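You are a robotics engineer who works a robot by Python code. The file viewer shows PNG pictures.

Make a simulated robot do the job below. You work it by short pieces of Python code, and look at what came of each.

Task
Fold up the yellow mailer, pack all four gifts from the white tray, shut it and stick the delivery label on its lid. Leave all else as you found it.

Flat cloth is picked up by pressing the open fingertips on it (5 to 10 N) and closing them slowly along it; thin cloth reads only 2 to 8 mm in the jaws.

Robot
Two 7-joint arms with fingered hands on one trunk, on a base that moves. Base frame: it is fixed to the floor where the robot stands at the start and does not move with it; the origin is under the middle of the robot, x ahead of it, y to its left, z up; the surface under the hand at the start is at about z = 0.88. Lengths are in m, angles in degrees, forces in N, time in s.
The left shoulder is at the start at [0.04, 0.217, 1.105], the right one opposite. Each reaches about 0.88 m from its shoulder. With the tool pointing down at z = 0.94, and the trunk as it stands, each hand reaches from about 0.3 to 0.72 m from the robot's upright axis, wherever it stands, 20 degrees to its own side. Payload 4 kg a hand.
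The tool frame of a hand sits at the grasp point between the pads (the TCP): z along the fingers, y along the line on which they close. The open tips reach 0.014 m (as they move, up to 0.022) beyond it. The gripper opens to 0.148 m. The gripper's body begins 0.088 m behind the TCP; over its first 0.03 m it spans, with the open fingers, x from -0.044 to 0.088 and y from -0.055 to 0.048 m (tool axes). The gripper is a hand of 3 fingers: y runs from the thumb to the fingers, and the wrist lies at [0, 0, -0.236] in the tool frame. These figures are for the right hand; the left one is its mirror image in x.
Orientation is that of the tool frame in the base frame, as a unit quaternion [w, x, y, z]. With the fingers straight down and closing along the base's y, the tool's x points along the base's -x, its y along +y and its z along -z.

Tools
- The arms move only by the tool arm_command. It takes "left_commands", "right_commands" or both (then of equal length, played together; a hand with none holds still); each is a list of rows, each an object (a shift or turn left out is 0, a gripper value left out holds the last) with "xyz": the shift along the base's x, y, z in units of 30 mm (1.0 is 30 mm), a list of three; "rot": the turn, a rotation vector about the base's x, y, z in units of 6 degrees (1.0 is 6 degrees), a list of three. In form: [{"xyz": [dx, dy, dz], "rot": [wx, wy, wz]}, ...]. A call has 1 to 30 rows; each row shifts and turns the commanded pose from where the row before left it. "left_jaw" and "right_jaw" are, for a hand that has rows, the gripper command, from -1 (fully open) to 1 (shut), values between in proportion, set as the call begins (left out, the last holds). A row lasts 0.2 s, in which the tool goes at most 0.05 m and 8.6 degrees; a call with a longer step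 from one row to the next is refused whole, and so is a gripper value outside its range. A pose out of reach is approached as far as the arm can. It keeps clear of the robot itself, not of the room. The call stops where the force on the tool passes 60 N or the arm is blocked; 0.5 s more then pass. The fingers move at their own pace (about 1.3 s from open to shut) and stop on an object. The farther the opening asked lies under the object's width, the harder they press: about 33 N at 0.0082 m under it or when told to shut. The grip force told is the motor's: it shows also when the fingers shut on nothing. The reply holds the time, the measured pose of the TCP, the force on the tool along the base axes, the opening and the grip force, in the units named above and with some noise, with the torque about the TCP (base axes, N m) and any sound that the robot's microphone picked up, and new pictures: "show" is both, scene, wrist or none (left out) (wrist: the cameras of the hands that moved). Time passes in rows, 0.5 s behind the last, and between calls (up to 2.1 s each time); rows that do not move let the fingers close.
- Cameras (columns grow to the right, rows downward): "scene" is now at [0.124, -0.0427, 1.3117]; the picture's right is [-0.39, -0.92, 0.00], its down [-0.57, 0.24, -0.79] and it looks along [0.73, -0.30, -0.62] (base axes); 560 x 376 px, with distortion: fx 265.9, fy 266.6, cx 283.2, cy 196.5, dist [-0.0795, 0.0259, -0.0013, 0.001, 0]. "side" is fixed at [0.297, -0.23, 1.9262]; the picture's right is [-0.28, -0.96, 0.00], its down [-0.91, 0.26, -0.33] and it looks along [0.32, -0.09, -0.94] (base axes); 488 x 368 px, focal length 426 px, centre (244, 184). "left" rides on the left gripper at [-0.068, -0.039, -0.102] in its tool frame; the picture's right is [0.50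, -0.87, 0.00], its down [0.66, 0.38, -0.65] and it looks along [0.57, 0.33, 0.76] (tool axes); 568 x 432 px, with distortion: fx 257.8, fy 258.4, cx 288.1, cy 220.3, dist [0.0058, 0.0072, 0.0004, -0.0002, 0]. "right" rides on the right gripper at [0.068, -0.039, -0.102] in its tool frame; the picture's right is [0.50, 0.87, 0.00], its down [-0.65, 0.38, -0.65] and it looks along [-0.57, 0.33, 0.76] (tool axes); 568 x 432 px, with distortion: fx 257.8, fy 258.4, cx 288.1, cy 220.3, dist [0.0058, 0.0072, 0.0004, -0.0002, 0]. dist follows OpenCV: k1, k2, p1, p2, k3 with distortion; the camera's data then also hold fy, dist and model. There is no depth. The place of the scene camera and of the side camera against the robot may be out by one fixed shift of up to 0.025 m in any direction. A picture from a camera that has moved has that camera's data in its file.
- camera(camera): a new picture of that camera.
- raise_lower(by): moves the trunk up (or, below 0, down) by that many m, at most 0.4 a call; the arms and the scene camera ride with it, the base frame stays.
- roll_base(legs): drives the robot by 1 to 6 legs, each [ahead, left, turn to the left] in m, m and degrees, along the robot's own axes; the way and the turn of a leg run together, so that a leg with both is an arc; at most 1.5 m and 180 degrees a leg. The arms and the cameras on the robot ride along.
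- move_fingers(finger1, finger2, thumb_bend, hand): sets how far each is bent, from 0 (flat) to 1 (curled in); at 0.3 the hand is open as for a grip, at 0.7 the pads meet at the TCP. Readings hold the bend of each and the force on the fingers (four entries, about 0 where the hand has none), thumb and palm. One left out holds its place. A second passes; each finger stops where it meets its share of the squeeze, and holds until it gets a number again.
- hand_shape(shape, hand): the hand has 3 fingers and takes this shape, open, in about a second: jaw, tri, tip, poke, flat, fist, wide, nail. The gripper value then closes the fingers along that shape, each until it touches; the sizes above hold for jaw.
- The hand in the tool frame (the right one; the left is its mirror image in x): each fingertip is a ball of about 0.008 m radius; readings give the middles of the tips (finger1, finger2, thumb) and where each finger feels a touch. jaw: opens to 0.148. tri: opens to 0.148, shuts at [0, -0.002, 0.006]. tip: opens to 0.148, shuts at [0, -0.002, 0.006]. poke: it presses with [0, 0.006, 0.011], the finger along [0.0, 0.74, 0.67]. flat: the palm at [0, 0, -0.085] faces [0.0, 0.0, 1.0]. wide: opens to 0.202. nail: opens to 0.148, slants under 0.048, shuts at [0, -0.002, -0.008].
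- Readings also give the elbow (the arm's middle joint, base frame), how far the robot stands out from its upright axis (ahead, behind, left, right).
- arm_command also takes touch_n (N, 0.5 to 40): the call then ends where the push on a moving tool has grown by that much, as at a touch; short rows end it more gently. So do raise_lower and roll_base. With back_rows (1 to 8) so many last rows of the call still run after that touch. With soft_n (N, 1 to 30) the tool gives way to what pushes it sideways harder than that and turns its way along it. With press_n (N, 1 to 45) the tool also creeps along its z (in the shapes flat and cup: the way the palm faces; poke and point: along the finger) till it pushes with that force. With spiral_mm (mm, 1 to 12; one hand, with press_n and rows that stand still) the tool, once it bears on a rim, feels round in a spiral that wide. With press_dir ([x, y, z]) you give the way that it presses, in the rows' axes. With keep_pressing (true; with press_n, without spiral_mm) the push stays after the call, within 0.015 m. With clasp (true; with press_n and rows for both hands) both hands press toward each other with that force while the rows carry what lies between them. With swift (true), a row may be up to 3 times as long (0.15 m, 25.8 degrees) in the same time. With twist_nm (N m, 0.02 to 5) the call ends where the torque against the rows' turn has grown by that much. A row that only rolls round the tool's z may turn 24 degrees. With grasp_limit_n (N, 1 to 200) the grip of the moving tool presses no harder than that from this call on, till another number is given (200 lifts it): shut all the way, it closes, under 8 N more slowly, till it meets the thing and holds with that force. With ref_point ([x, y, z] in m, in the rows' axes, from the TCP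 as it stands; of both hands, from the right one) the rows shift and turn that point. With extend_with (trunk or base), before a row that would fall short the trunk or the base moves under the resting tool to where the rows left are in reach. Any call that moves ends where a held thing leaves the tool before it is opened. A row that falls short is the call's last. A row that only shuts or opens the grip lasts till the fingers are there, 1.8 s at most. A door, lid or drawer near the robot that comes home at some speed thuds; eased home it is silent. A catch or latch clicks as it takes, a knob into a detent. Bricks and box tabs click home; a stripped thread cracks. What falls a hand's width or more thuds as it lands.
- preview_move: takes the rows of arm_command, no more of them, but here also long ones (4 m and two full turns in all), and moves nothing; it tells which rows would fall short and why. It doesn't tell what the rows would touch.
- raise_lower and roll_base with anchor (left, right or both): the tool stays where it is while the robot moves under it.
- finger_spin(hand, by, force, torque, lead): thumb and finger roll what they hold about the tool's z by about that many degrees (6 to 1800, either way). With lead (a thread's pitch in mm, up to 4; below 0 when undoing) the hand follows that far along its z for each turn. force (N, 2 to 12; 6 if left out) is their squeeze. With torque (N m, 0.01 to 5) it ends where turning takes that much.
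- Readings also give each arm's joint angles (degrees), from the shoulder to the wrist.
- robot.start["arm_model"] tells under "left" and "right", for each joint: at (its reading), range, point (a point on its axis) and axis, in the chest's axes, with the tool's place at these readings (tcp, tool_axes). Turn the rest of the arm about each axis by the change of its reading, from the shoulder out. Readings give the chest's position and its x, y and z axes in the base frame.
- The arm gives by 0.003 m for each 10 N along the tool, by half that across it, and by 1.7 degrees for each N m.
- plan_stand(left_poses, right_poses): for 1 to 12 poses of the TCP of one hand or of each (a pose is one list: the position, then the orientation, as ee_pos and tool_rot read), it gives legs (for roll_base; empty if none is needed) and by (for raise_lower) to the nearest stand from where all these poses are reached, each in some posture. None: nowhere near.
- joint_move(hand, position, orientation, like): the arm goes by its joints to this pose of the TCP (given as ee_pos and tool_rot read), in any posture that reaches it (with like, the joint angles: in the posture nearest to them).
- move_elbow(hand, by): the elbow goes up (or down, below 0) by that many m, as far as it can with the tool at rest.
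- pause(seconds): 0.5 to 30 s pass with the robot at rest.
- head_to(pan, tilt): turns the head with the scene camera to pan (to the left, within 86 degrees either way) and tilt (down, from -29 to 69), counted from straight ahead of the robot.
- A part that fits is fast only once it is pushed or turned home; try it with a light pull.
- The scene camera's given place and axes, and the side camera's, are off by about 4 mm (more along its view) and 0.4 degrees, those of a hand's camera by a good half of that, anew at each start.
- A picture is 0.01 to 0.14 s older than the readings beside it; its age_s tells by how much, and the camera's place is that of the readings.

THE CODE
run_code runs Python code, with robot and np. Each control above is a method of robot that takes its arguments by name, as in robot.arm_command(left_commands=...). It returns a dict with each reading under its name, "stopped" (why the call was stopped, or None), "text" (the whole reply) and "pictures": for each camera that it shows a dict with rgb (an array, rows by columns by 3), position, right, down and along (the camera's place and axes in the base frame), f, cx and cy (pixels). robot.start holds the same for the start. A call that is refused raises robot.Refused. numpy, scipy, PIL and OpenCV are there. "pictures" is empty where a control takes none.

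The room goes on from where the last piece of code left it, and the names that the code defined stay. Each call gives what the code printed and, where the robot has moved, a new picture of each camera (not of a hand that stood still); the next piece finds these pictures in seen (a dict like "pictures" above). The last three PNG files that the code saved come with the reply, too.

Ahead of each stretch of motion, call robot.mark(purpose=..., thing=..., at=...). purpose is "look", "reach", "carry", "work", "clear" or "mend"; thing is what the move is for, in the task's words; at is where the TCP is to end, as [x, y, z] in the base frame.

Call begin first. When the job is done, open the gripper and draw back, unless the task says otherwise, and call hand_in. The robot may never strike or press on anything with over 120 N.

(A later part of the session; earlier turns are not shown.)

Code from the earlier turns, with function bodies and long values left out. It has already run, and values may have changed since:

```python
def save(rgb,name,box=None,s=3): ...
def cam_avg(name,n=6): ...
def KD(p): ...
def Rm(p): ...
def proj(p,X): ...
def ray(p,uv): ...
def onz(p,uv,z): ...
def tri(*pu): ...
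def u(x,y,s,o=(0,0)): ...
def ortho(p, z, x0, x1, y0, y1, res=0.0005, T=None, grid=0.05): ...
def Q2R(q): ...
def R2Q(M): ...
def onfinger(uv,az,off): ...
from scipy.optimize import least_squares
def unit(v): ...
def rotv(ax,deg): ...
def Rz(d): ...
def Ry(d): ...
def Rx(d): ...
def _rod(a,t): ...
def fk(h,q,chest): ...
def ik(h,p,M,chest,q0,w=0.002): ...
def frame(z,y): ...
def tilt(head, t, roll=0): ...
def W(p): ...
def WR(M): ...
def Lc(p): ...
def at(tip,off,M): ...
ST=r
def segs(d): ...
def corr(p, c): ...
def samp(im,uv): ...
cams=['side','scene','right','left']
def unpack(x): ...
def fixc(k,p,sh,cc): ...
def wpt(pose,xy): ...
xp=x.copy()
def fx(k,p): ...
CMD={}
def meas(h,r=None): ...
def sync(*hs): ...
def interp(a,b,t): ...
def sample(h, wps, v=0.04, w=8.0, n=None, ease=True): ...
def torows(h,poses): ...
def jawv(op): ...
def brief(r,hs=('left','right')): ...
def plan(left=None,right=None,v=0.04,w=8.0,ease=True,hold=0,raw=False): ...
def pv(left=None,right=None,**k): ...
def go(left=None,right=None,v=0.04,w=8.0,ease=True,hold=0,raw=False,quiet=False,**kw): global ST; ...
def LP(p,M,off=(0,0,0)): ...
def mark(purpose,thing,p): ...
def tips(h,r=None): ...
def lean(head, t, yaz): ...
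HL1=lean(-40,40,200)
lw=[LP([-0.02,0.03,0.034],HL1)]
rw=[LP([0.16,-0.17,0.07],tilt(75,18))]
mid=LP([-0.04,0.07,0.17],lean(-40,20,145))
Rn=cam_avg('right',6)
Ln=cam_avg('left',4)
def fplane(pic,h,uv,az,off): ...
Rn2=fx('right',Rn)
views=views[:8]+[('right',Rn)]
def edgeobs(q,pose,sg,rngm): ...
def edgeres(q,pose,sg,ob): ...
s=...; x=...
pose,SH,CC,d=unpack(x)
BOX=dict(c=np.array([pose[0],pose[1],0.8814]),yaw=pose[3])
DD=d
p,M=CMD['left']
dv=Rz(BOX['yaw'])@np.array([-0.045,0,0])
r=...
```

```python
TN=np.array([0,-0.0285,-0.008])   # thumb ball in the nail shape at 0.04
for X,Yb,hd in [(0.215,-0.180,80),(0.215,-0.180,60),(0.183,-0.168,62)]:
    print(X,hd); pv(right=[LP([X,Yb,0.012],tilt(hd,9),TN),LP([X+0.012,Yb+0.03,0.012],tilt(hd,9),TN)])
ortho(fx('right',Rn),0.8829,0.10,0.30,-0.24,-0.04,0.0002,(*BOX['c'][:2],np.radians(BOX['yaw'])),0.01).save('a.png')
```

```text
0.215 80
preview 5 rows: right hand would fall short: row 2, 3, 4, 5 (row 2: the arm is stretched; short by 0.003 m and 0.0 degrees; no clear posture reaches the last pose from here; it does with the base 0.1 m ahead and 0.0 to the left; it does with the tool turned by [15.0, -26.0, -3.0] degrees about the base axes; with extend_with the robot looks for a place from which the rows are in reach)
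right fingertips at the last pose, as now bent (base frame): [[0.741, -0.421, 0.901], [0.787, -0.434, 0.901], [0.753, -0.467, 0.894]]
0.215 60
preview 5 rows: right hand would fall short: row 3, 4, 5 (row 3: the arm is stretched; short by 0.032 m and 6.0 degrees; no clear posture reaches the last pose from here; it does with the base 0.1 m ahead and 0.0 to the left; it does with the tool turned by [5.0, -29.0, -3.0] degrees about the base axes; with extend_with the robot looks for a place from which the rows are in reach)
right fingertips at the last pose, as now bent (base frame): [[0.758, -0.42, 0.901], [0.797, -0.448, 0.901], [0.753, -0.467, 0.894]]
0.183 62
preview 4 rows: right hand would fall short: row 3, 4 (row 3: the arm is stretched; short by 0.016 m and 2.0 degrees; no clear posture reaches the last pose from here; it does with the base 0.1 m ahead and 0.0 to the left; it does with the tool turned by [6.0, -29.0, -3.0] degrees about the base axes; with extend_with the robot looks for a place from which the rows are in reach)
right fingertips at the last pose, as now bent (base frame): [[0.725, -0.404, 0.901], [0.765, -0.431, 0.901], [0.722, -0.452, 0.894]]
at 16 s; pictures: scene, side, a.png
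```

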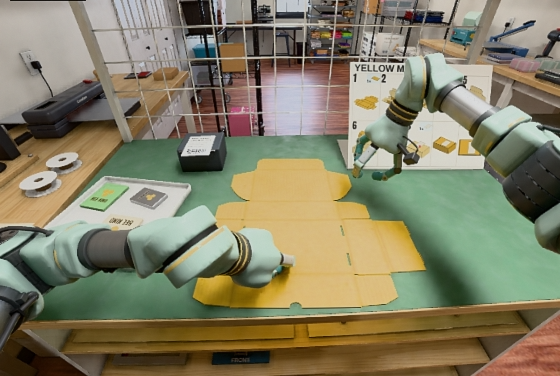

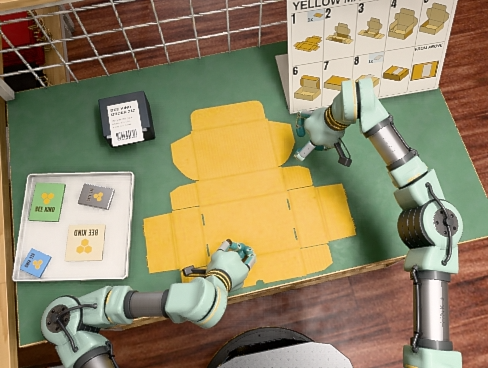

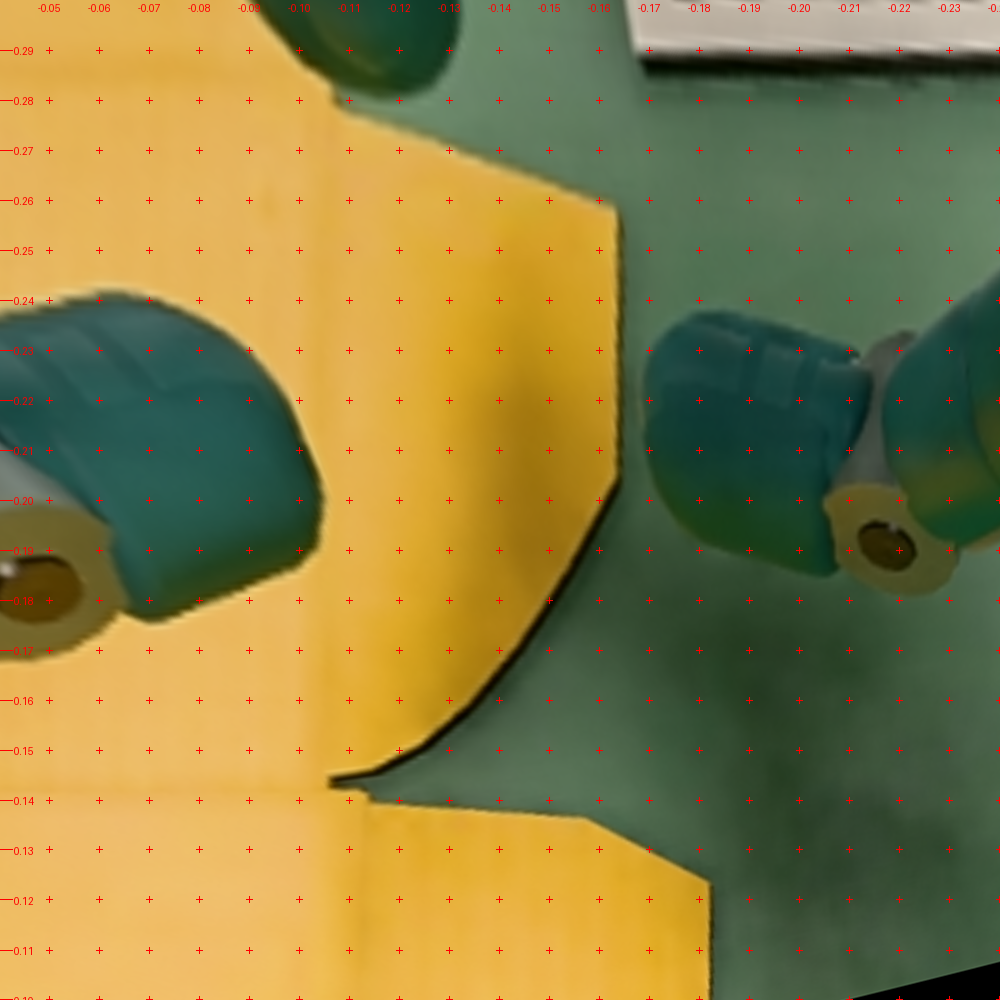

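```python
HL2=lean(-40,20,200)
mark('mend','yellow mailer (fingertip on the base)',W([-0.005,0.03,0.016]))
r=go(left=[LP([-0.05,0.03,0.03],lean(-40,34,200)),LP([-0.005,0.03,0.024],HL2)],quiet=True)
r=go(left=[LP([-0.005,0.03,0.008],HL2)],v=0.002,ease=False,touch_n=5)
def touches(h,r=None):
    r=r or ST; t=r.get(h+'_touch'); p,M=meas(h,r)
    if not t: return []
    return [(i,Lc(M@np.array(a)+p).round(4).tolist(),(np.array(a)-r[h+'_fingertips'][i]).round(4).tolist() if i<3 else None) for i,a in enumerate(t) if isinstance(a,(list,tuple))]
print(ST['left_fingertips'],touches('left'),Lc(tips('left')))
```

```text
t 18.7 stopped: stopped in row 7 (left hand): the force on the tool changed by as much as was asked; the commanded pose now lies on the row's line, as far along as the tool got
  left L [-0.007   0.0289  0.0171] err [-2.1 -0.9  9.1] 0.1deg F [-0.8, -0.3, 1.0] ff [0.0, 0.0, 0.0, 0.0, 0.0, 0.0] op 0.0001 q [82, 24, -76, 110, -141, 106, 69]
  right L [ 0.1587 -0.1709  0.0735] err [-2.2  0.5  0.6] 0.2deg F [0.0, -0.2, -0.4] ff [0.0, 0.1, 0.0, 0.1, 0.1, 0.0] op 0.0388 q [92, 23, -75, 48, -122, 111, 95]
  > left joints allow a turn about the tool's z of: [260.0, -120.0]
  > stopped in row 7 (left hand): the force on the tool changed by as much as was asked; the commanded pose now lies on the row's line, as far along as the tool got
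[[-0.0055, 0.0037, 0.0045], [0.0044, 0.0021, 0.0063], [0.0003, -0.0054, 0.0053]] [] [[-0.0109  0.0316  0.0106]
 [-0.006   0.0228  0.0121]
 [-0.0006  0.0294  0.0131]]
at 19 s; pictures: scene, left, side
```

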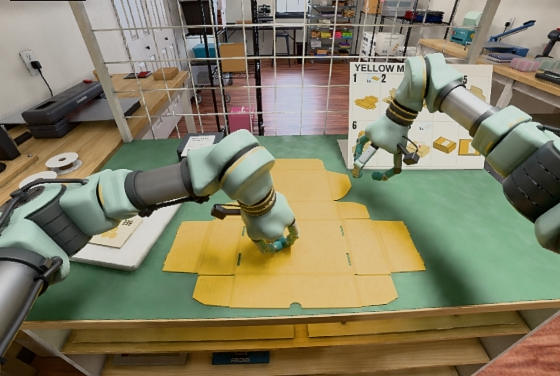

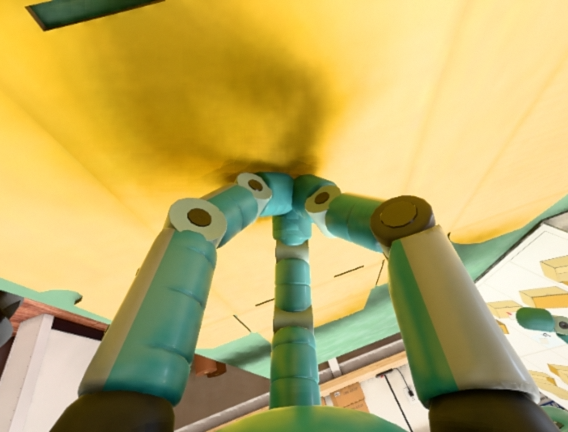

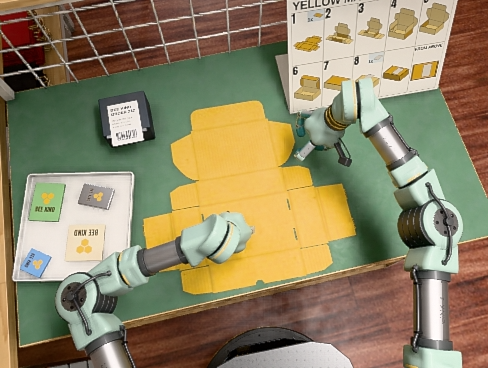

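```python
p,M=CMD['left']; dv=Rz(BOX['yaw'])@np.array([-0.045,0,0]); p0=p+[0,0,-0.0035]
mark('work','yellow mailer (draw it nearer)',p0+dv)
r=go(left=[(p+[0,0,-0.002],M),(p0,M),(p0+dv*0.08,M),(p0+dv*0.25,M)],raw=True)
print(ST['left_fingertips'],touches('left'),Lc(tips('left')))
def fitblank(cs=('side','scene'),rng=(0.02,0.008,0.004),sel=None,init=None):
    pp=[fx(k,cam_avg(k,3)) for k in cs]; po=np.array([*BOX['c'][:2],0.8829,BOX['yaw']]) if init is None else np.array(init); sg=segs(DD)
    if sel is not None: sg=sg[sel(sg)]
    for rr in rng:
        ob=[edgeobs(q,po,sg,rr) for q in pp]
        s=least_squares(lambda v:np.concatenate([edgeres(q,np.array([v[0],v[1],0.8829,v[2]]),sg,o) for q,o in zip(pp,ob)]),po[[0,1,3]],loss='soft_l1',x_scale=[.001,.001,.3])
        po=np.array([s.x[0],s.x[1],0.8829,s.x[2]])
    print('blank',po,[len(o) for o in ob],np.std(s.fun).round(2)); return po
po=fitblank()
```

```text
t 19.9 stopped: None
  left L [-0.0164  0.0285  0.016 ] err [ 1.9 -0.6  2.4] 0.5deg F [2.5, 0.0, 6.8] ff [0.1, 0.0, 0.1, 0.0, 0.0, 0.0] op 0.0001 q [82, 25, -77, 112, -142, 106, 71]
  right L [ 0.1584 -0.1709  0.0738] err [-2.5  0.5  0.9] 0.2deg F [0.1, -0.1, 0.0] ff [0.0, 0.1, 0.0, 0.1, 0.0, 0.1] op 0.0388 q [92, 23, -75, 48, -122, 111, 95]
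  > left joints allow a turn about the tool's z of: [270.0, -120.0]
[[-0.0055, 0.0037, 0.0045], [0.0049, 0.0032, 0.0063], [0.0003, -0.0061, 0.0054]] [] [[-0.0202  0.0311  0.0095]
 [-0.0161  0.0215  0.011 ]
 [-0.0092  0.0292  0.0121]]
blank [ 0.5418 -0.2969  0.8829 -5.6706] [169, 156] 0.15
at 20 s; pictures: scene, left, side
```

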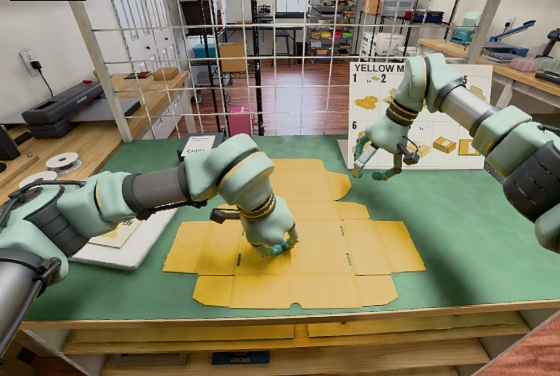

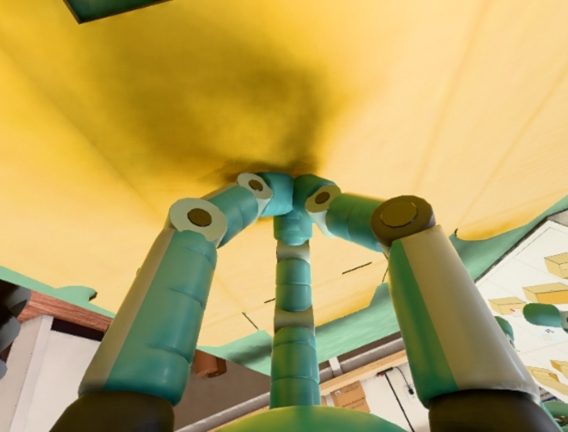

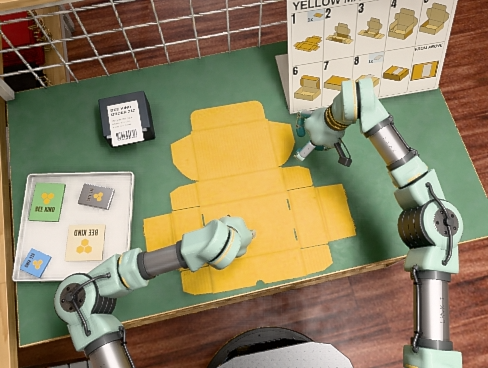

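```python
BOX=dict(c=np.array([po[0],po[1],0.8814]),yaw=po[3])
mark('reach','yellow mailer lid flap',meas('right')[0]+Rz(-5.5)@np.array([0.05,0,0]))
r=robot.roll_base(legs=[[0.05,0,0]],anchor='left'); ST=r; sync('right'); brief(r); print(r['robot x, y, heading'],r['chest position'])
po=fitblank()
for X,Yb,hd in [(0.215,-0.180,80),(0.183,-0.168,62)]:
    print(X,hd); pv(right=[LP([X,Yb,0.012],tilt(hd,9),TN),LP([X+0.004,Yb+0.03,0.012],tilt(hd,9),TN)])
```

```text
t 21.6 stopped: None
  left L [-0.015   0.0276  0.0158] err [ 1.6 -1.4  2.2] 0.5deg F [2.2, -0.2, 5.9] ff [0.0, 0.0, 0.1, 0.0, 0.1, 0.0] op 0.0001 q [82, 26, -77, 123, -144, 110, 79]
  right L [ 0.2105 -0.1701  0.074 ] err [0. 0. 0.] 0.0deg F [0.2, 0.6, 0.5] ff [0.0, 0.0, 0.1, 0.0, 0.1, 0.0] op 0.0388 q [92, 23, -75, 48, -122, 111, 95]
[0.0838, -0.2479, -5.7] [0.0874, -0.2465, 1.1042]
blank [ 0.5417 -0.297   0.8829 -5.6721] [171, 159] 0.16
0.215 80
preview 4 rows: every row is in reach
right fingertips at the last pose, as now bent (base frame): [[0.733, -0.421, 0.9], [0.779, -0.434, 0.9], [0.745, -0.468, 0.893]]
0.183 62
preview 4 rows: every row is in reach
right fingertips at the last pose, as now bent (base frame): [[0.718, -0.405, 0.9], [0.758, -0.431, 0.9], [0.714, -0.452, 0.893]]
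at 22 s; pictures: scene, right, side
```

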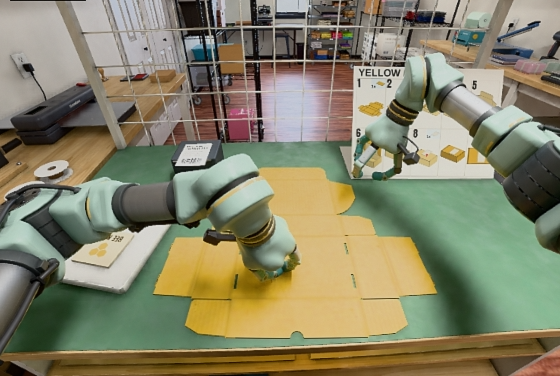

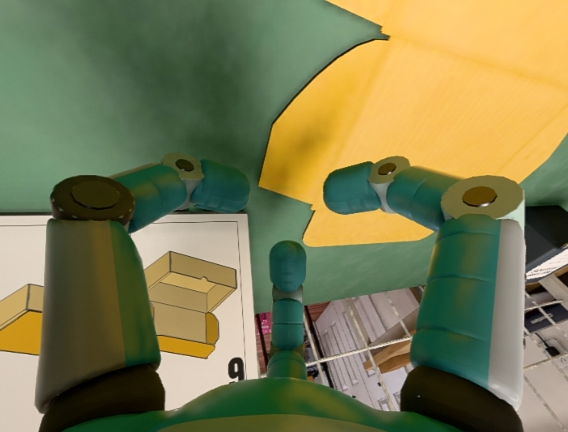

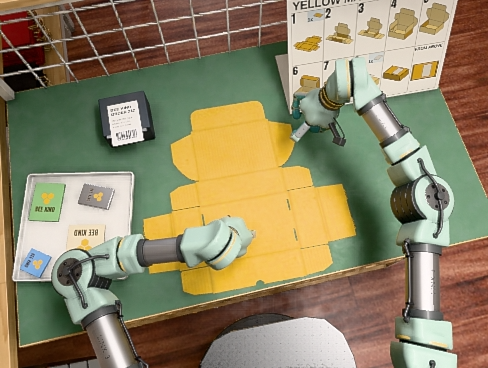

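```python
E1=tilt(84,9)
w=LP([0.214,-0.180,0.016],E1,TN); p,M=CMD['left']
mark('reach','yellow mailer lid flap',LP([0.214,-0.180,0.009],E1,TN)[0])
r=go(left=[(p+[0.001,0,-0.003],M)],right=[w],v=0.02,quiet=True)
r=go(right=[LP([0.214,-0.180,0.003],E1,TN)],v=0.0015,ease=False,touch_n=3)
print(ST['right_fingertips'],touches('right'),Lc(tips('right')))
```

```text
t 25.7 stopped: stopped in row 9 (right hand): the force on the tool changed by as much as was asked; the commanded pose now lies on the row's line, as far along as the tool got
  left L [-0.0143  0.028   0.0166] err [ 1.3 -1.1  6. ] 0.4deg F [0.1, 0.2, 1.4] ff [0.1, 0.0, 0.0, 0.0, 0.1, 0.1] op 0.0001 q [82, 25, -77, 123, -144, 110, 79]
  right L [ 0.2165 -0.1511  0.0016] err [-0.6 -0.3  2. ] 0.2deg F [-0.9, 0.8, 2.4] ff [0.0, 0.0, 0.0, 0.0, 2.9, 0.1] op 0.0399 q [89, 14, -82, 37, -124, 109, 84]
  > right_touch: [-, -, [-0.0002, -0.0286, -0.0008]]
  > right joints allow a turn about the tool's z of: [90.0, -260.0]
  > stopped in row 9 (right hand): the force on the tool changed by as much as was asked; the commanded pose now lies on the row's line, as far along as the tool got
[[0.0239, 0.014, -0.0074], [-0.0239, 0.0141, -0.0082], [-0.0005, -0.0285, -0.0081]] [(2, [0.2137, -0.1794, -0.002], [0.0003, -0.0001, 0.0073])] [[ 0.1941 -0.136   0.011 ]
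 [ 0.2416 -0.141   0.0119]
 [ 0.2139 -0.1804  0.0052]]
at 26 s; pictures: scene, right, side
```

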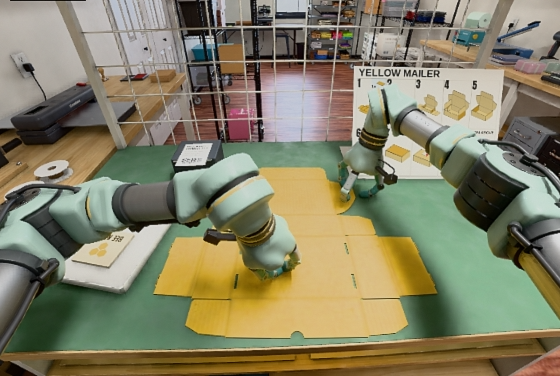

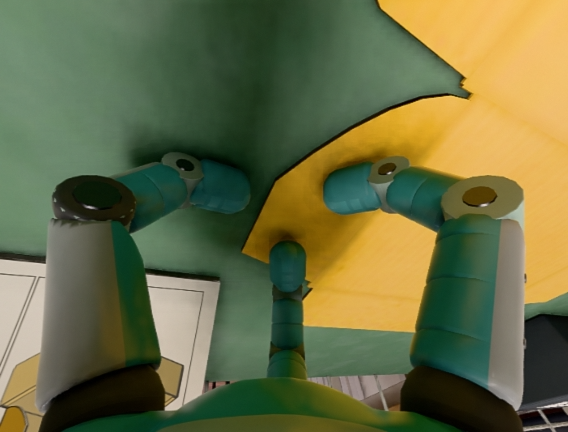

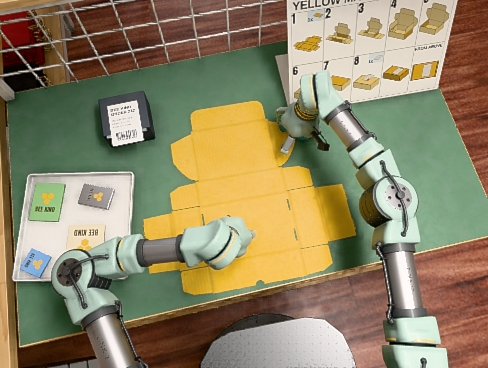

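```python
Rn=cam_avg('right',6); Ln=cam_avg('left',4)
save(Rn['rgb'].clip(0,255),'a.png',(170,80,400,300),6)
q=fx('right',Rn)
# dark band along the curved edge
for X,Y in [(0.19,-0.156),(0.17,-0.144),(0.24,-0.1632)]:
    zs=np.linspace(-0.008,0.008,33); uv=proj(q,[W([X,Y,z]) for z in zs]); print(X,samp(q['rgb'],uv)[:,0].round().astype(int).tolist())
for nm,uv,az in [('f1DIP',u(528,228,5,(150,140)),150),('f1PIP',u(246,386,5,(150,140)),150),('thDIP',u(860,288,5,(150,140)),-90),('thPIP',u(1245,366,5,(150,140)),-90)]:
    print(nm,fplane(Ln,'left',uv,az,0.008))
```

```text
0.19 [54, 52, 51, 50, 49, 49, 48, 47, 46, 44, 42, 41, 41, 41, 41, 39, 28, 20, 16, 22, 40, 77, 131, 164, 169, 171, 173, 173, 173, 173, 173, 172, 171]
0.17 [81, 80, 80, 79, 79, 78, 77, 77, 77, 77, 76, 76, 75, 74, 73, 72, 72, 69, 50, 29, 25, 29, 48, 103, 176, 204, 214, 214, 212, 211, 210, 210, 209]
0.24 [19, 18, 18, 17, 17, 17, 17, 18, 18, 20, 22, 22, 22, 21, 21, 25, 32, 50, 69, 91, 107, 119, 125, 128, 130, 132, 133, 134, 133, 132, 130, 131, 129]
f1DIP [ 0.0202 -0.0069]
f1PIP [ 0.0367 -0.0377]
thDIP [ 0.0209 -0.0161]
thPIP [ 0.0439 -0.0401]
at 26 s; pictures: a.png
```

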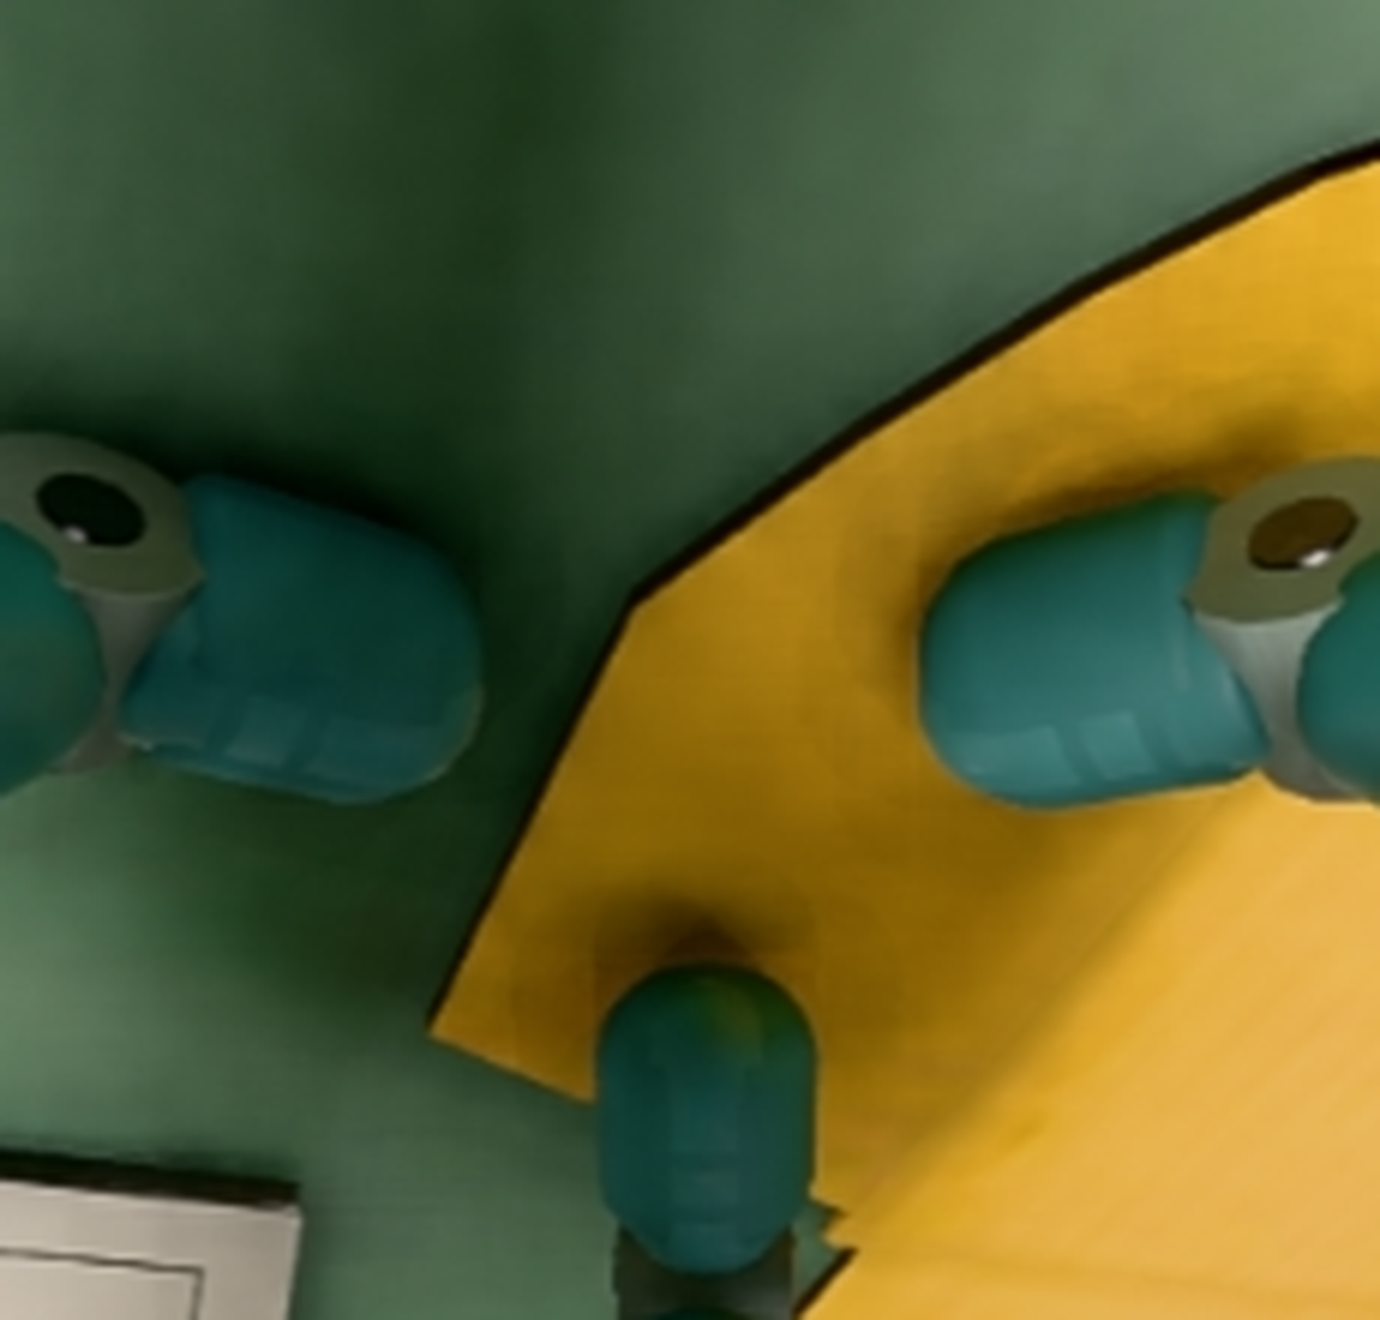

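```python
BOX['c'][2]=0.880
sync('left')
def hold(h,n=16,rows=4):
    global ST
    r=robot.arm_command(**{h+'_commands':[{}]*rows},press_n=n,press_dir=[0,0,-1],keep_pressing=True); ST=r; sync(h); brief(r); return r
mark('work','yellow mailer (hold the base down)',CMD['left'][0])
hold('left',18,5)
p,M=CMD['right']; dv=Rz(BOX['yaw'])@np.array([0,1,0.])
mark('work','yellow mailer lid flap (nail under its edge)',p+dv*0.0145)
r=go(right=[(p+dv*0.0145,M)],v=0.003,ease=False,hold=2)
print(ST['right_fingertips'],touches('right'),Lc(tips('right')))
Rn=cam_avg('right',3); save(Rn['rgb'].clip(0,255),'a.png',(170,80,400,300),6)
```

```text
t 27.0 stopped: None
  left L [-0.0147  0.0278  0.0175] err [0. 0. 0.] 0.0deg F [-2.4, 1.4, 16.9] ff [0.0, 0.0, 0.0, 0.0, 0.0, 0.0] op 0.0001 q [82, 26, -77, 123, -144, 110, 79]
  right L [ 0.216  -0.151   0.0034] err [-0.5  0.2  0.4] 0.1deg F [-0.4, 1.0, 2.5] ff [0.0, 0.1, 0.0, 0.0, 3.0, 0.0] op 0.0398 q [89, 14, -82, 36, -124, 109, 84]
  > left_mean force: [-1.96, 1.25, 14.03]
  > left_still pressing with: 18
  > right_mean force: [0.39, 0.27, 2.29]
  > right_touch: [-, -, [0.0007, -0.03, -0.0016]]
  > left joints allow a turn about the tool's z of: [300.0, -110.0]
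t 28.7 stopped: None
  left L [-0.0146  0.0276  0.0175] err [ 0.1 -0.2  0. ] 0.2deg F [-2.5, 2.2, 17.0] ff [0.0, 0.0, 0.0, 0.1, 0.0, 0.0] op 0.0001 q [82, 26, -77, 123, -144, 110, 79]
  right L [ 0.2174 -0.1373  0.005 ] err [ 0.8 -0.7  2. ] 0.2deg F [-1.6, -2.1, 3.5] ff [0.1, 0.1, 0.0, 0.0, 5.5, 0.1] op 0.0403 q [89, 12, -82, 35, -124, 109, 85]
  > left_mean force: [-2.75, 2.69, 17.17]
  > left_still pressing with: 18
  > right_mean force: [-1.27, -2.65, 4.07]
  > right_touch: [-, -, [0.0019, -0.0284, -0.0009]]
  > right joints allow a turn about the tool's z of: [90.0, -260.0]
[[0.0239, 0.014, -0.0074], [-0.0239, 0.0141, -0.0082], [0.0, -0.0294, -0.0082]] [(2, [0.2124, -0.1651, 0.0015], [0.0019, 0.001, 0.0073])] [[ 0.1949 -0.122   0.0144]
 [ 0.2424 -0.1272  0.0154]
 [ 0.2141 -0.1674  0.0086]]
at 29 s; pictures: scene, right, side, a.png
```

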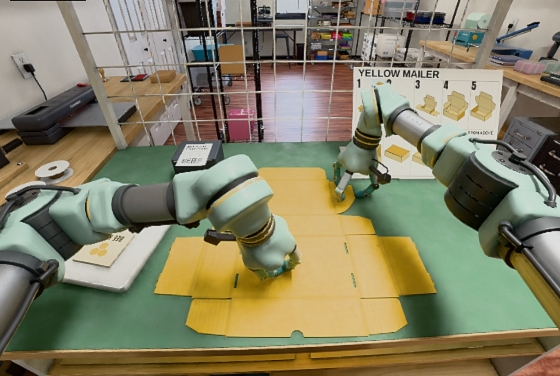

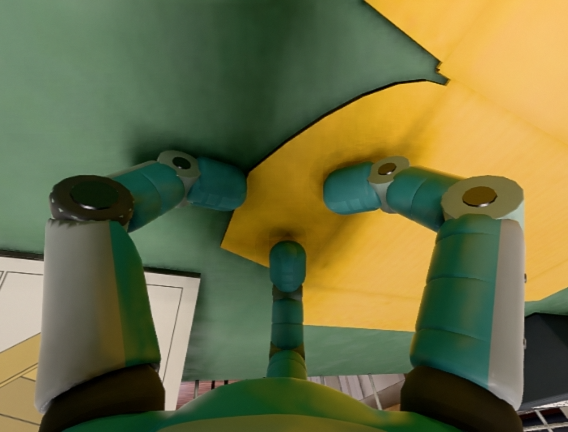

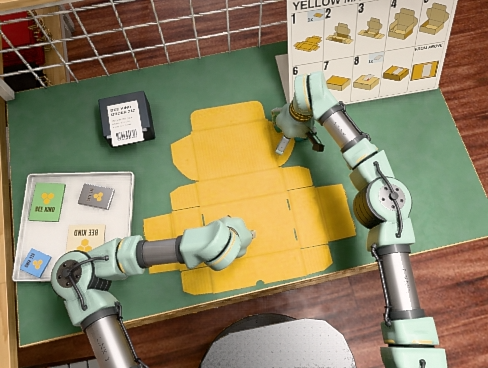

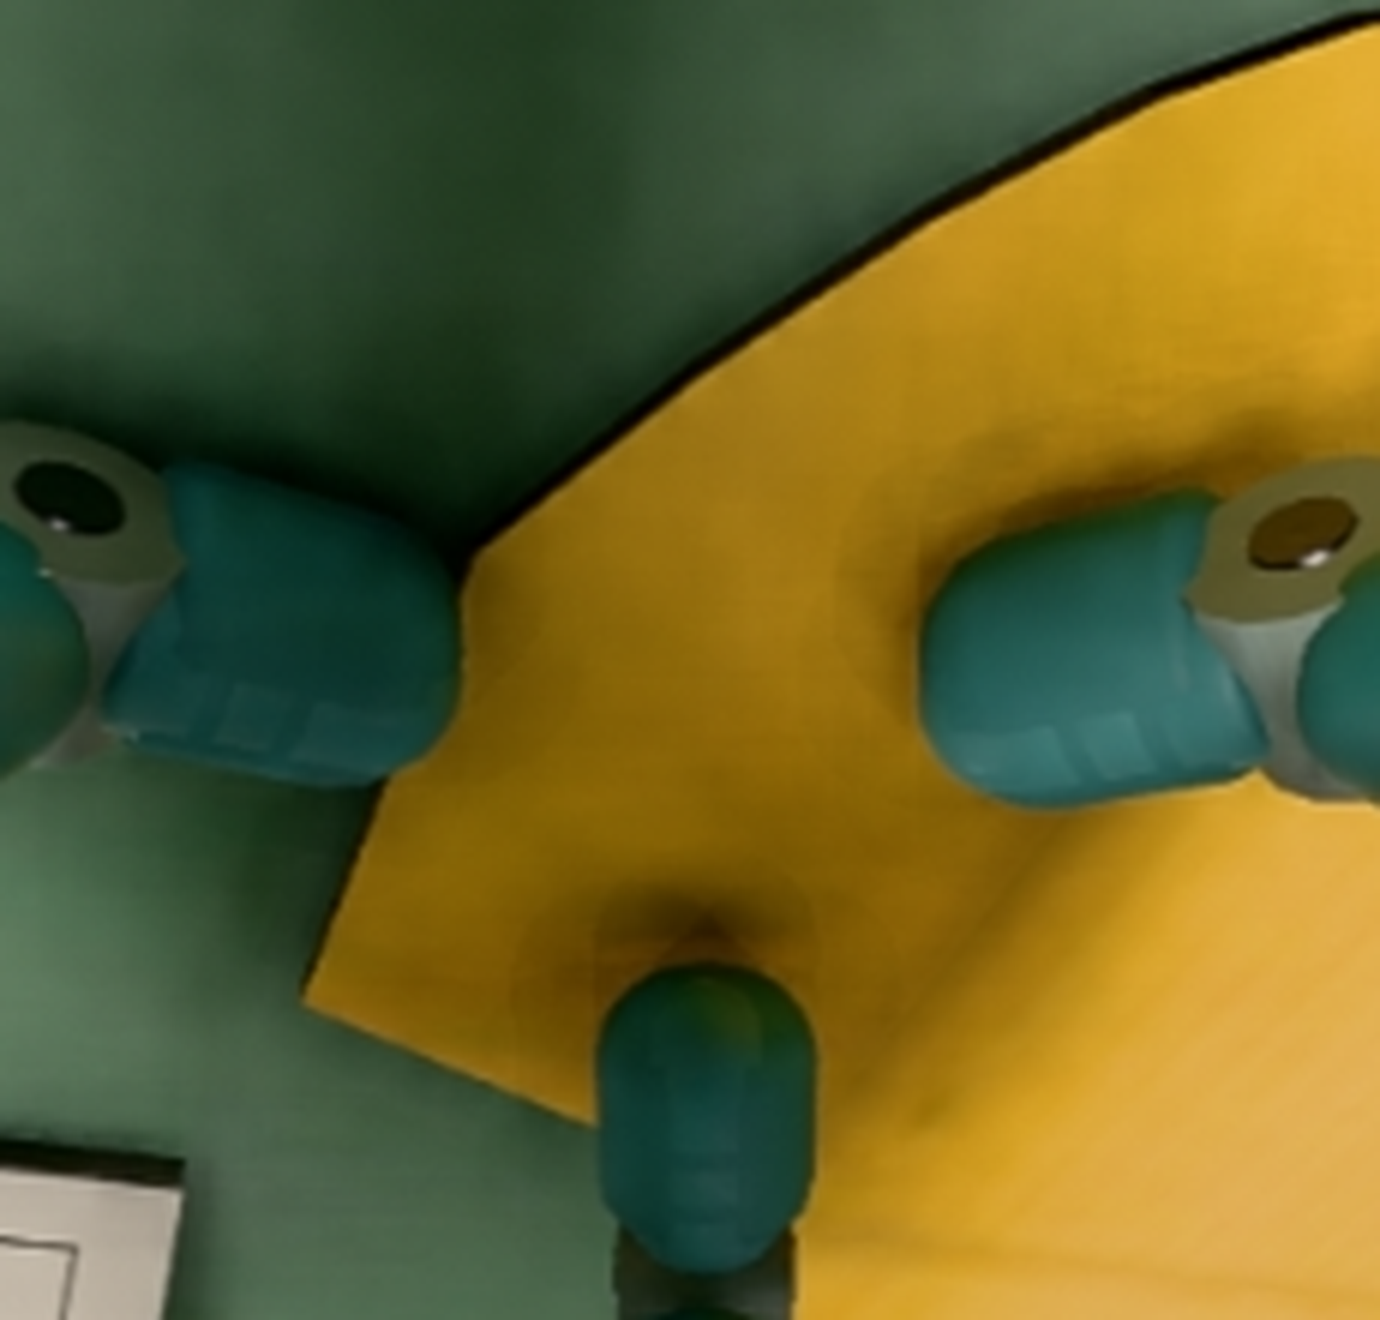

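```python
E2=tilt(82,48); TO=np.array([0,-0.068,0.009])
mark('mend','yellow mailer lid flap',LP([0.216,-0.182,0.011],E2,TO)[0])
w=[LP([0.214,-0.175,0.024],tilt(84,14),TN),LP([0.215,-0.182,0.028],tilt(83,30),TO),LP([0.216,-0.183,0.022],E2,TO)]
pv(right=w)
r=go(right=w,v=0.02,w=6,right_jaw=jawv(0.12))
print(ST['right_fingertips'],Lc(tips('right')))
TO=np.array(ST['right_fingertips'][2])
r=go(right=[LP([0.216,-0.183,0.004],E2,TO)],v=0.002,ease=False,touch_n=3)
print(ST['right_fingertips'],touches('right'),Lc(tips('right')))
po=fitblank()
```

```text
preview 6 rows: every row is in reach
right fingertips at the last pose, as now bent (base frame): [[0.726, -0.454, 0.974], [0.773, -0.465, 0.974], [0.743, -0.487, 0.942]]
t 30.9 stopped: None
  left L [-0.0145  0.0276  0.0175] err [ 0.2 -0.2  0. ] 0.2deg F [-3.5, 2.0, 18.0] ff [0.0, 0.0, 0.1, 0.0, 0.0, 0.0] op 0.0001 q [82, 26, -77, 123, -144, 110, 79]
  right L [ 0.2211 -0.1454  0.0796] err [-0.4 -0.8  1. ] 0.4deg F [0.4, 0.2, -0.6] ff [0.0, 0.0, 0.1, 0.0, 0.0, 0.1] op 0.1213 q [82, 26, -58, 41, -103, 102, 80]
  > left_still pressing with: 18
  > right joints allow a turn about the tool's z of: [90.0, -250.0]
[[0.0589, 0.0336, 0.006], [-0.0589, 0.0342, 0.0058], [0.0, -0.0679, 0.0057]] [[ 0.1667 -0.1103  0.1006]
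 [ 0.2833 -0.1271  0.1013]
 [ 0.2152 -0.186   0.0252]]
t 33.7 stopped: stopped in row 11 (right hand): the force on the tool changed by as much as was asked; the commanded pose now lies on the row's line, as far along as the tool got
  left L [-0.0145  0.0276  0.0175] err [ 0.2 -0.2  0. ] 0.2deg F [-2.1, 2.3, 17.3] ff [0.0, 0.0, 0.1, 0.0, 0.1, 0.1] op 0.0001 q [82, 26, -77, 123, -144, 110, 79]
  right L [ 0.2212 -0.1424  0.0635] err [-0.6 -0.1  5.2] 0.3deg F [-0.2, -0.3, 1.5] ff [0.0, 0.0, 0.0, 0.0, 1.7, 0.0] op 0.1211 q [80, 25, -58, 41, -103, 100, 80]
  > left_still pressing with: 18
  > right_touch: [-, -, [-0.0004, -0.0729, 0.0132]]
  > right joints allow a turn about the tool's z of: [90.0, -250.0]
  > stopped in row 11 (right hand): the force on the tool changed by as much as was asked; the commanded pose now lies on the row's line, as far along as the tool got
[[0.0589, 0.0336, 0.006], [-0.0589, 0.0342, 0.0058], [0.0, -0.0679, 0.0057]] [(2, [0.2158, -0.181, 0.0005], [-0.0004, -0.005, 0.0075])] [[ 0.1668 -0.1073  0.0846]
 [ 0.2834 -0.1239  0.0849]
 [ 0.2152 -0.1832  0.0092]]
blank [ 0.5418 -0.2971  0.8829 -5.6461] [180, 161] 0.18
at 34 s; pictures: scene, right, side
```

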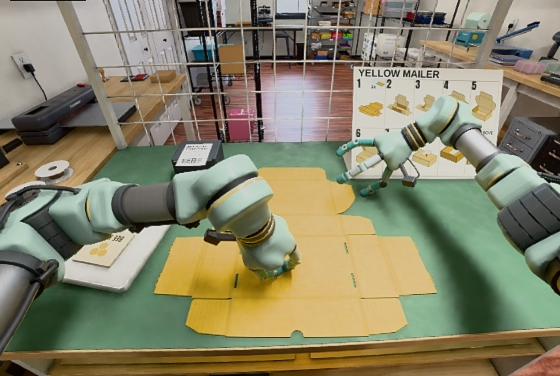

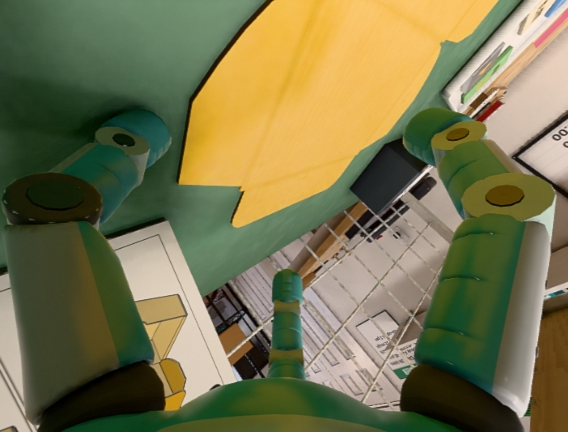

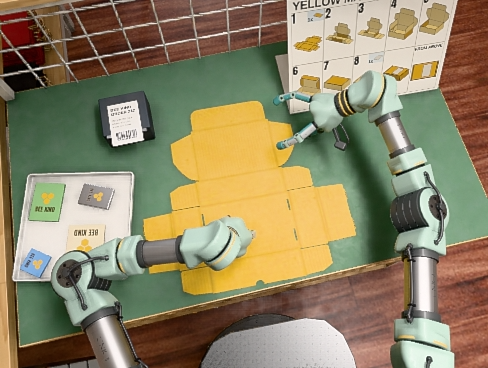

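```python
p,M=CMD['right']; dv=Rz(BOX['yaw'])@np.array([0,1,0.]); pe=p+[0,0,-0.001]
mark('work','yellow mailer lid flap (nail under its edge)',pe+dv*0.020)
r=go(right=[(pe+dv*a,M) for a in (0.002,0.006,0.010,0.014,0.017,0.0195,0.021,0.021,0.021)],raw=True)
print(ST['right_fingertips'],touches('right'),Lc(tips('right')))
Rn=cam_avg('right',3); save(Rn['rgb'].clip(0,255),'a.png',(60,30,290,250),6)
```

```text
t 35.6 stopped: None
  left L [-0.0145  0.0275  0.0175] err [ 0.2 -0.3  0. ] 0.2deg F [-2.6, 3.6, 15.9] ff [0.0, 0.1, 0.0, 0.0, 0.0, 0.1] op 0.0001 q [82, 26, -77, 123, -144, 110, 79]
  right L [ 0.2213 -0.1239  0.0637] err [-0.2 -2.5  1.2] 0.6deg F [-1.3, -2.2, 5.3] ff [0.0, 0.1, 0.0, 0.0, 6.2, 0.0] op 0.1211 q [80, 24, -58, 43, -104, 99, 83]
  > left_mean force: [-2.28, 2.64, 17.82]
  > left_still pressing with: 18
  > right_mean force: [-0.3, -3.17, 4.6]
  > right_touch: [-, -, [0.0005, -0.0728, 0.0136]]
  > right joints allow a turn about the tool's z of: [90.0, -250.0]
[[0.0589, 0.0336, 0.006], [-0.0589, 0.0342, 0.0058], [0.0002, -0.0686, 0.006]] [(2, [0.2153, -0.1625, 0.0008], [0.0003, -0.0042, 0.0076])] [[ 0.1668 -0.0885  0.0842]
 [ 0.2834 -0.1054  0.0853]
 [ 0.2152 -0.1653  0.009 ]]
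at 36 s; pictures: scene, right, side, a.png
```

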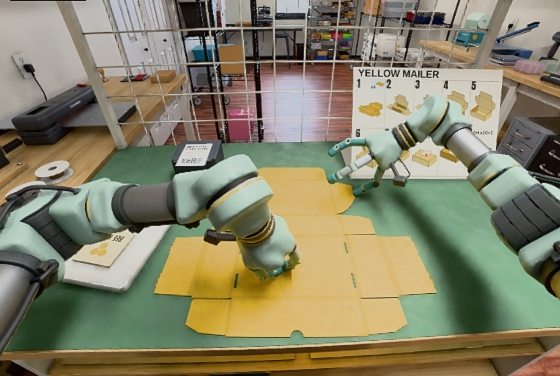

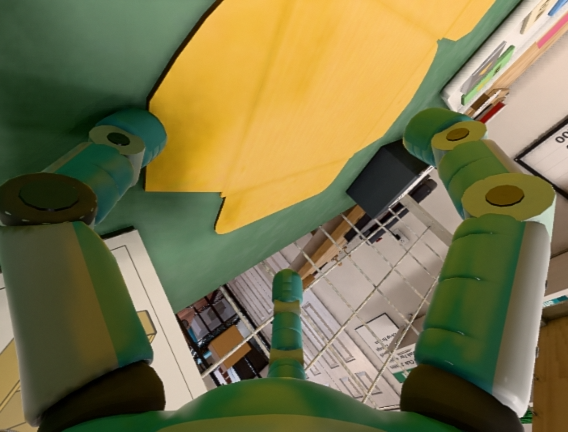

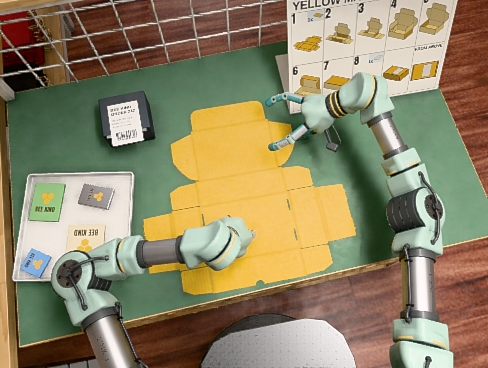

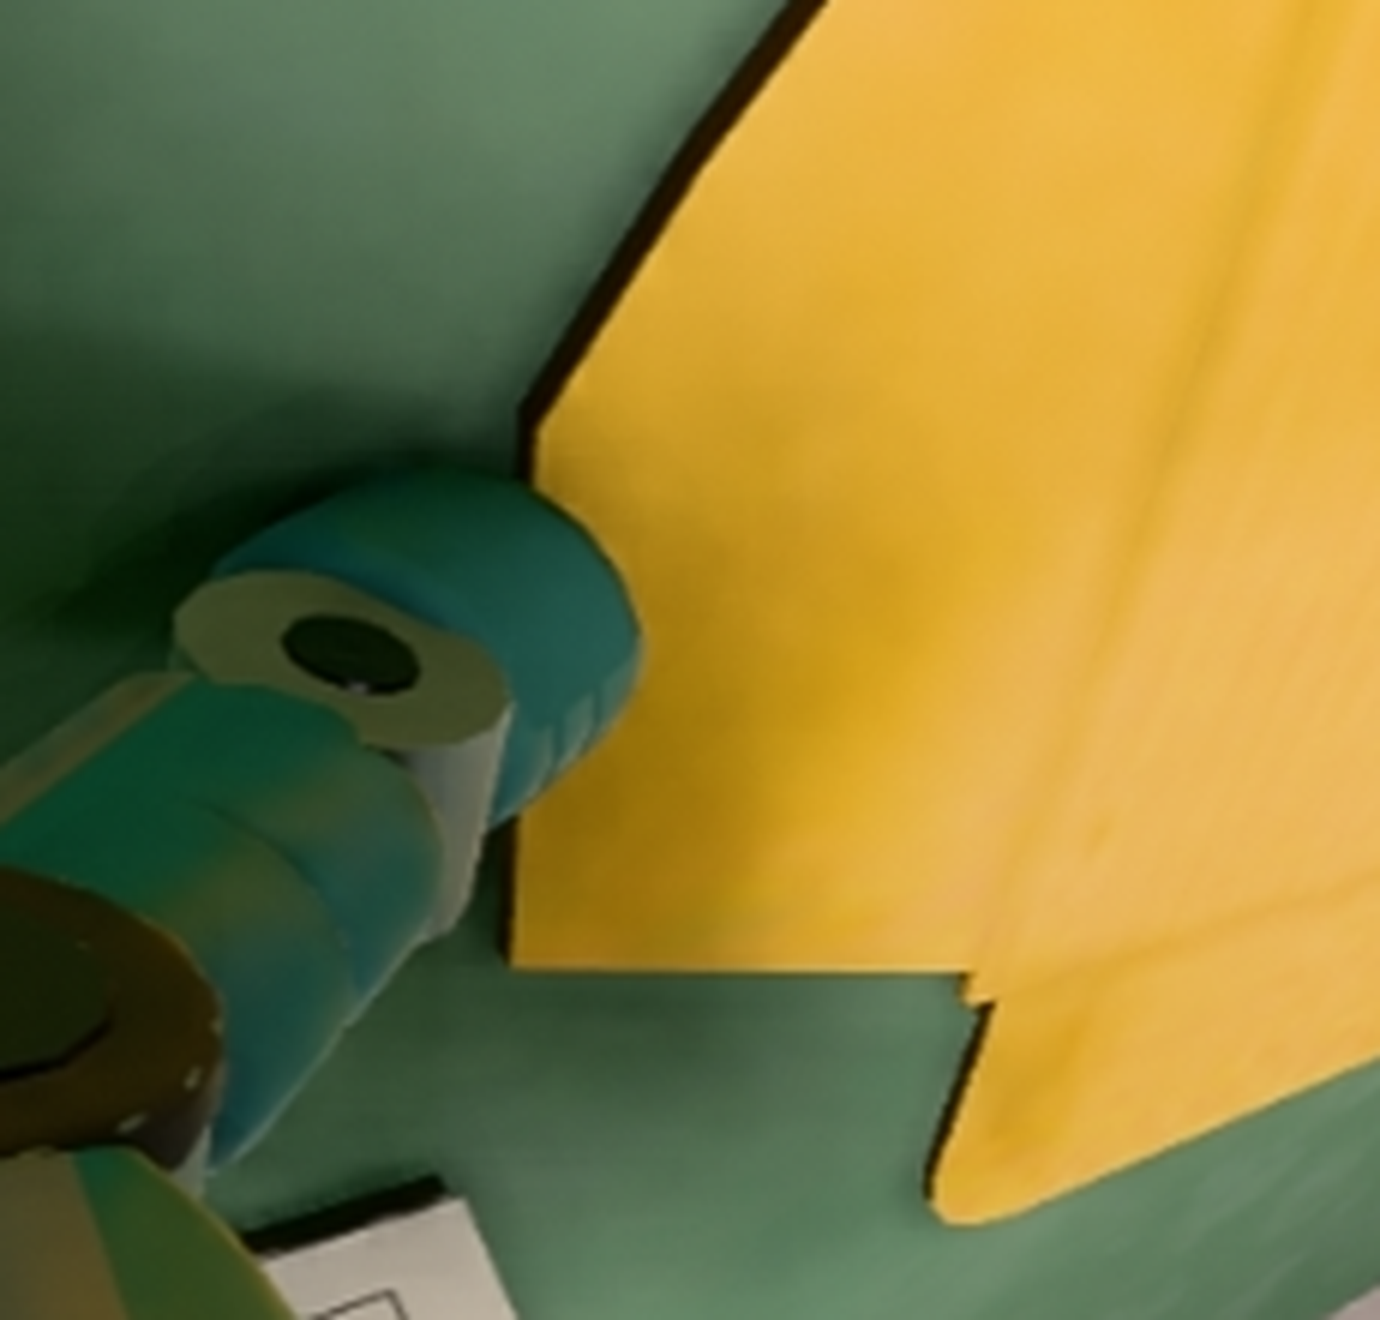

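```python
p,M=CMD['right']; ez=np.array([0,0,1.])
mark('work','yellow mailer lid flap (lift)',p+dv*0.003+ez*0.013)
r=go(right=[(p+dv*a+ez*b,M) for a,b in [(0.001,0),(0.0015,0.001),(0.0017,0.003),(0.002,0.006),(0.0025,0.0095),(0.003,0.013),(0.003,0.013),(0.003,0.013)]],raw=True)
print(ST['right_fingertips'],touches('right'),Lc(tips('right')))
Rn=cam_avg('right',3); save(Rn['rgb'].clip(0,255),'a.png',(60,30,290,250),6)
```

```text
t 37.3 stopped: None
  left L [-0.0141  0.0275  0.0175] err [ 0.6 -0.4  0. ] 0.2deg F [-1.7, 4.2, 17.4] ff [0.0, 0.0, 0.1, 0.0, 0.0, 0.0] op 0.0001 q [82, 26, -77, 123, -144, 110, 79]
  right L [ 0.2226 -0.1222  0.0743] err [ 1.  -3.9 -1.2] 0.4deg F [0.7, -3.6, 0.4] ff [0.1, 0.0, 0.0, 0.0, 3.7, 0.0] op 0.1218 q [81, 24, -58, 43, -104, 99, 84]
  > left_mean force: [-2.36, 2.72, 17.34]
  > left_still pressing with: 18
  > right_mean force: [-0.08, -2.68, -0.43]
  > right_touch: [-, -, [0.0055, -0.0737, 0.013]]
  > right joints allow a turn about the tool's z of: [90.0, -250.0]
[[0.0589, 0.0336, 0.006], [-0.0589, 0.0342, 0.0058], [0.0002, -0.0686, 0.006]] [(2, [0.2115, -0.161, 0.0111], [0.0053, -0.0051, 0.007])] [[ 0.1681 -0.087   0.095 ]
 [ 0.2848 -0.1035  0.0957]
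 [ 0.2165 -0.1635  0.0196]]
at 37 s; pictures: scene, right, side, a.png
```

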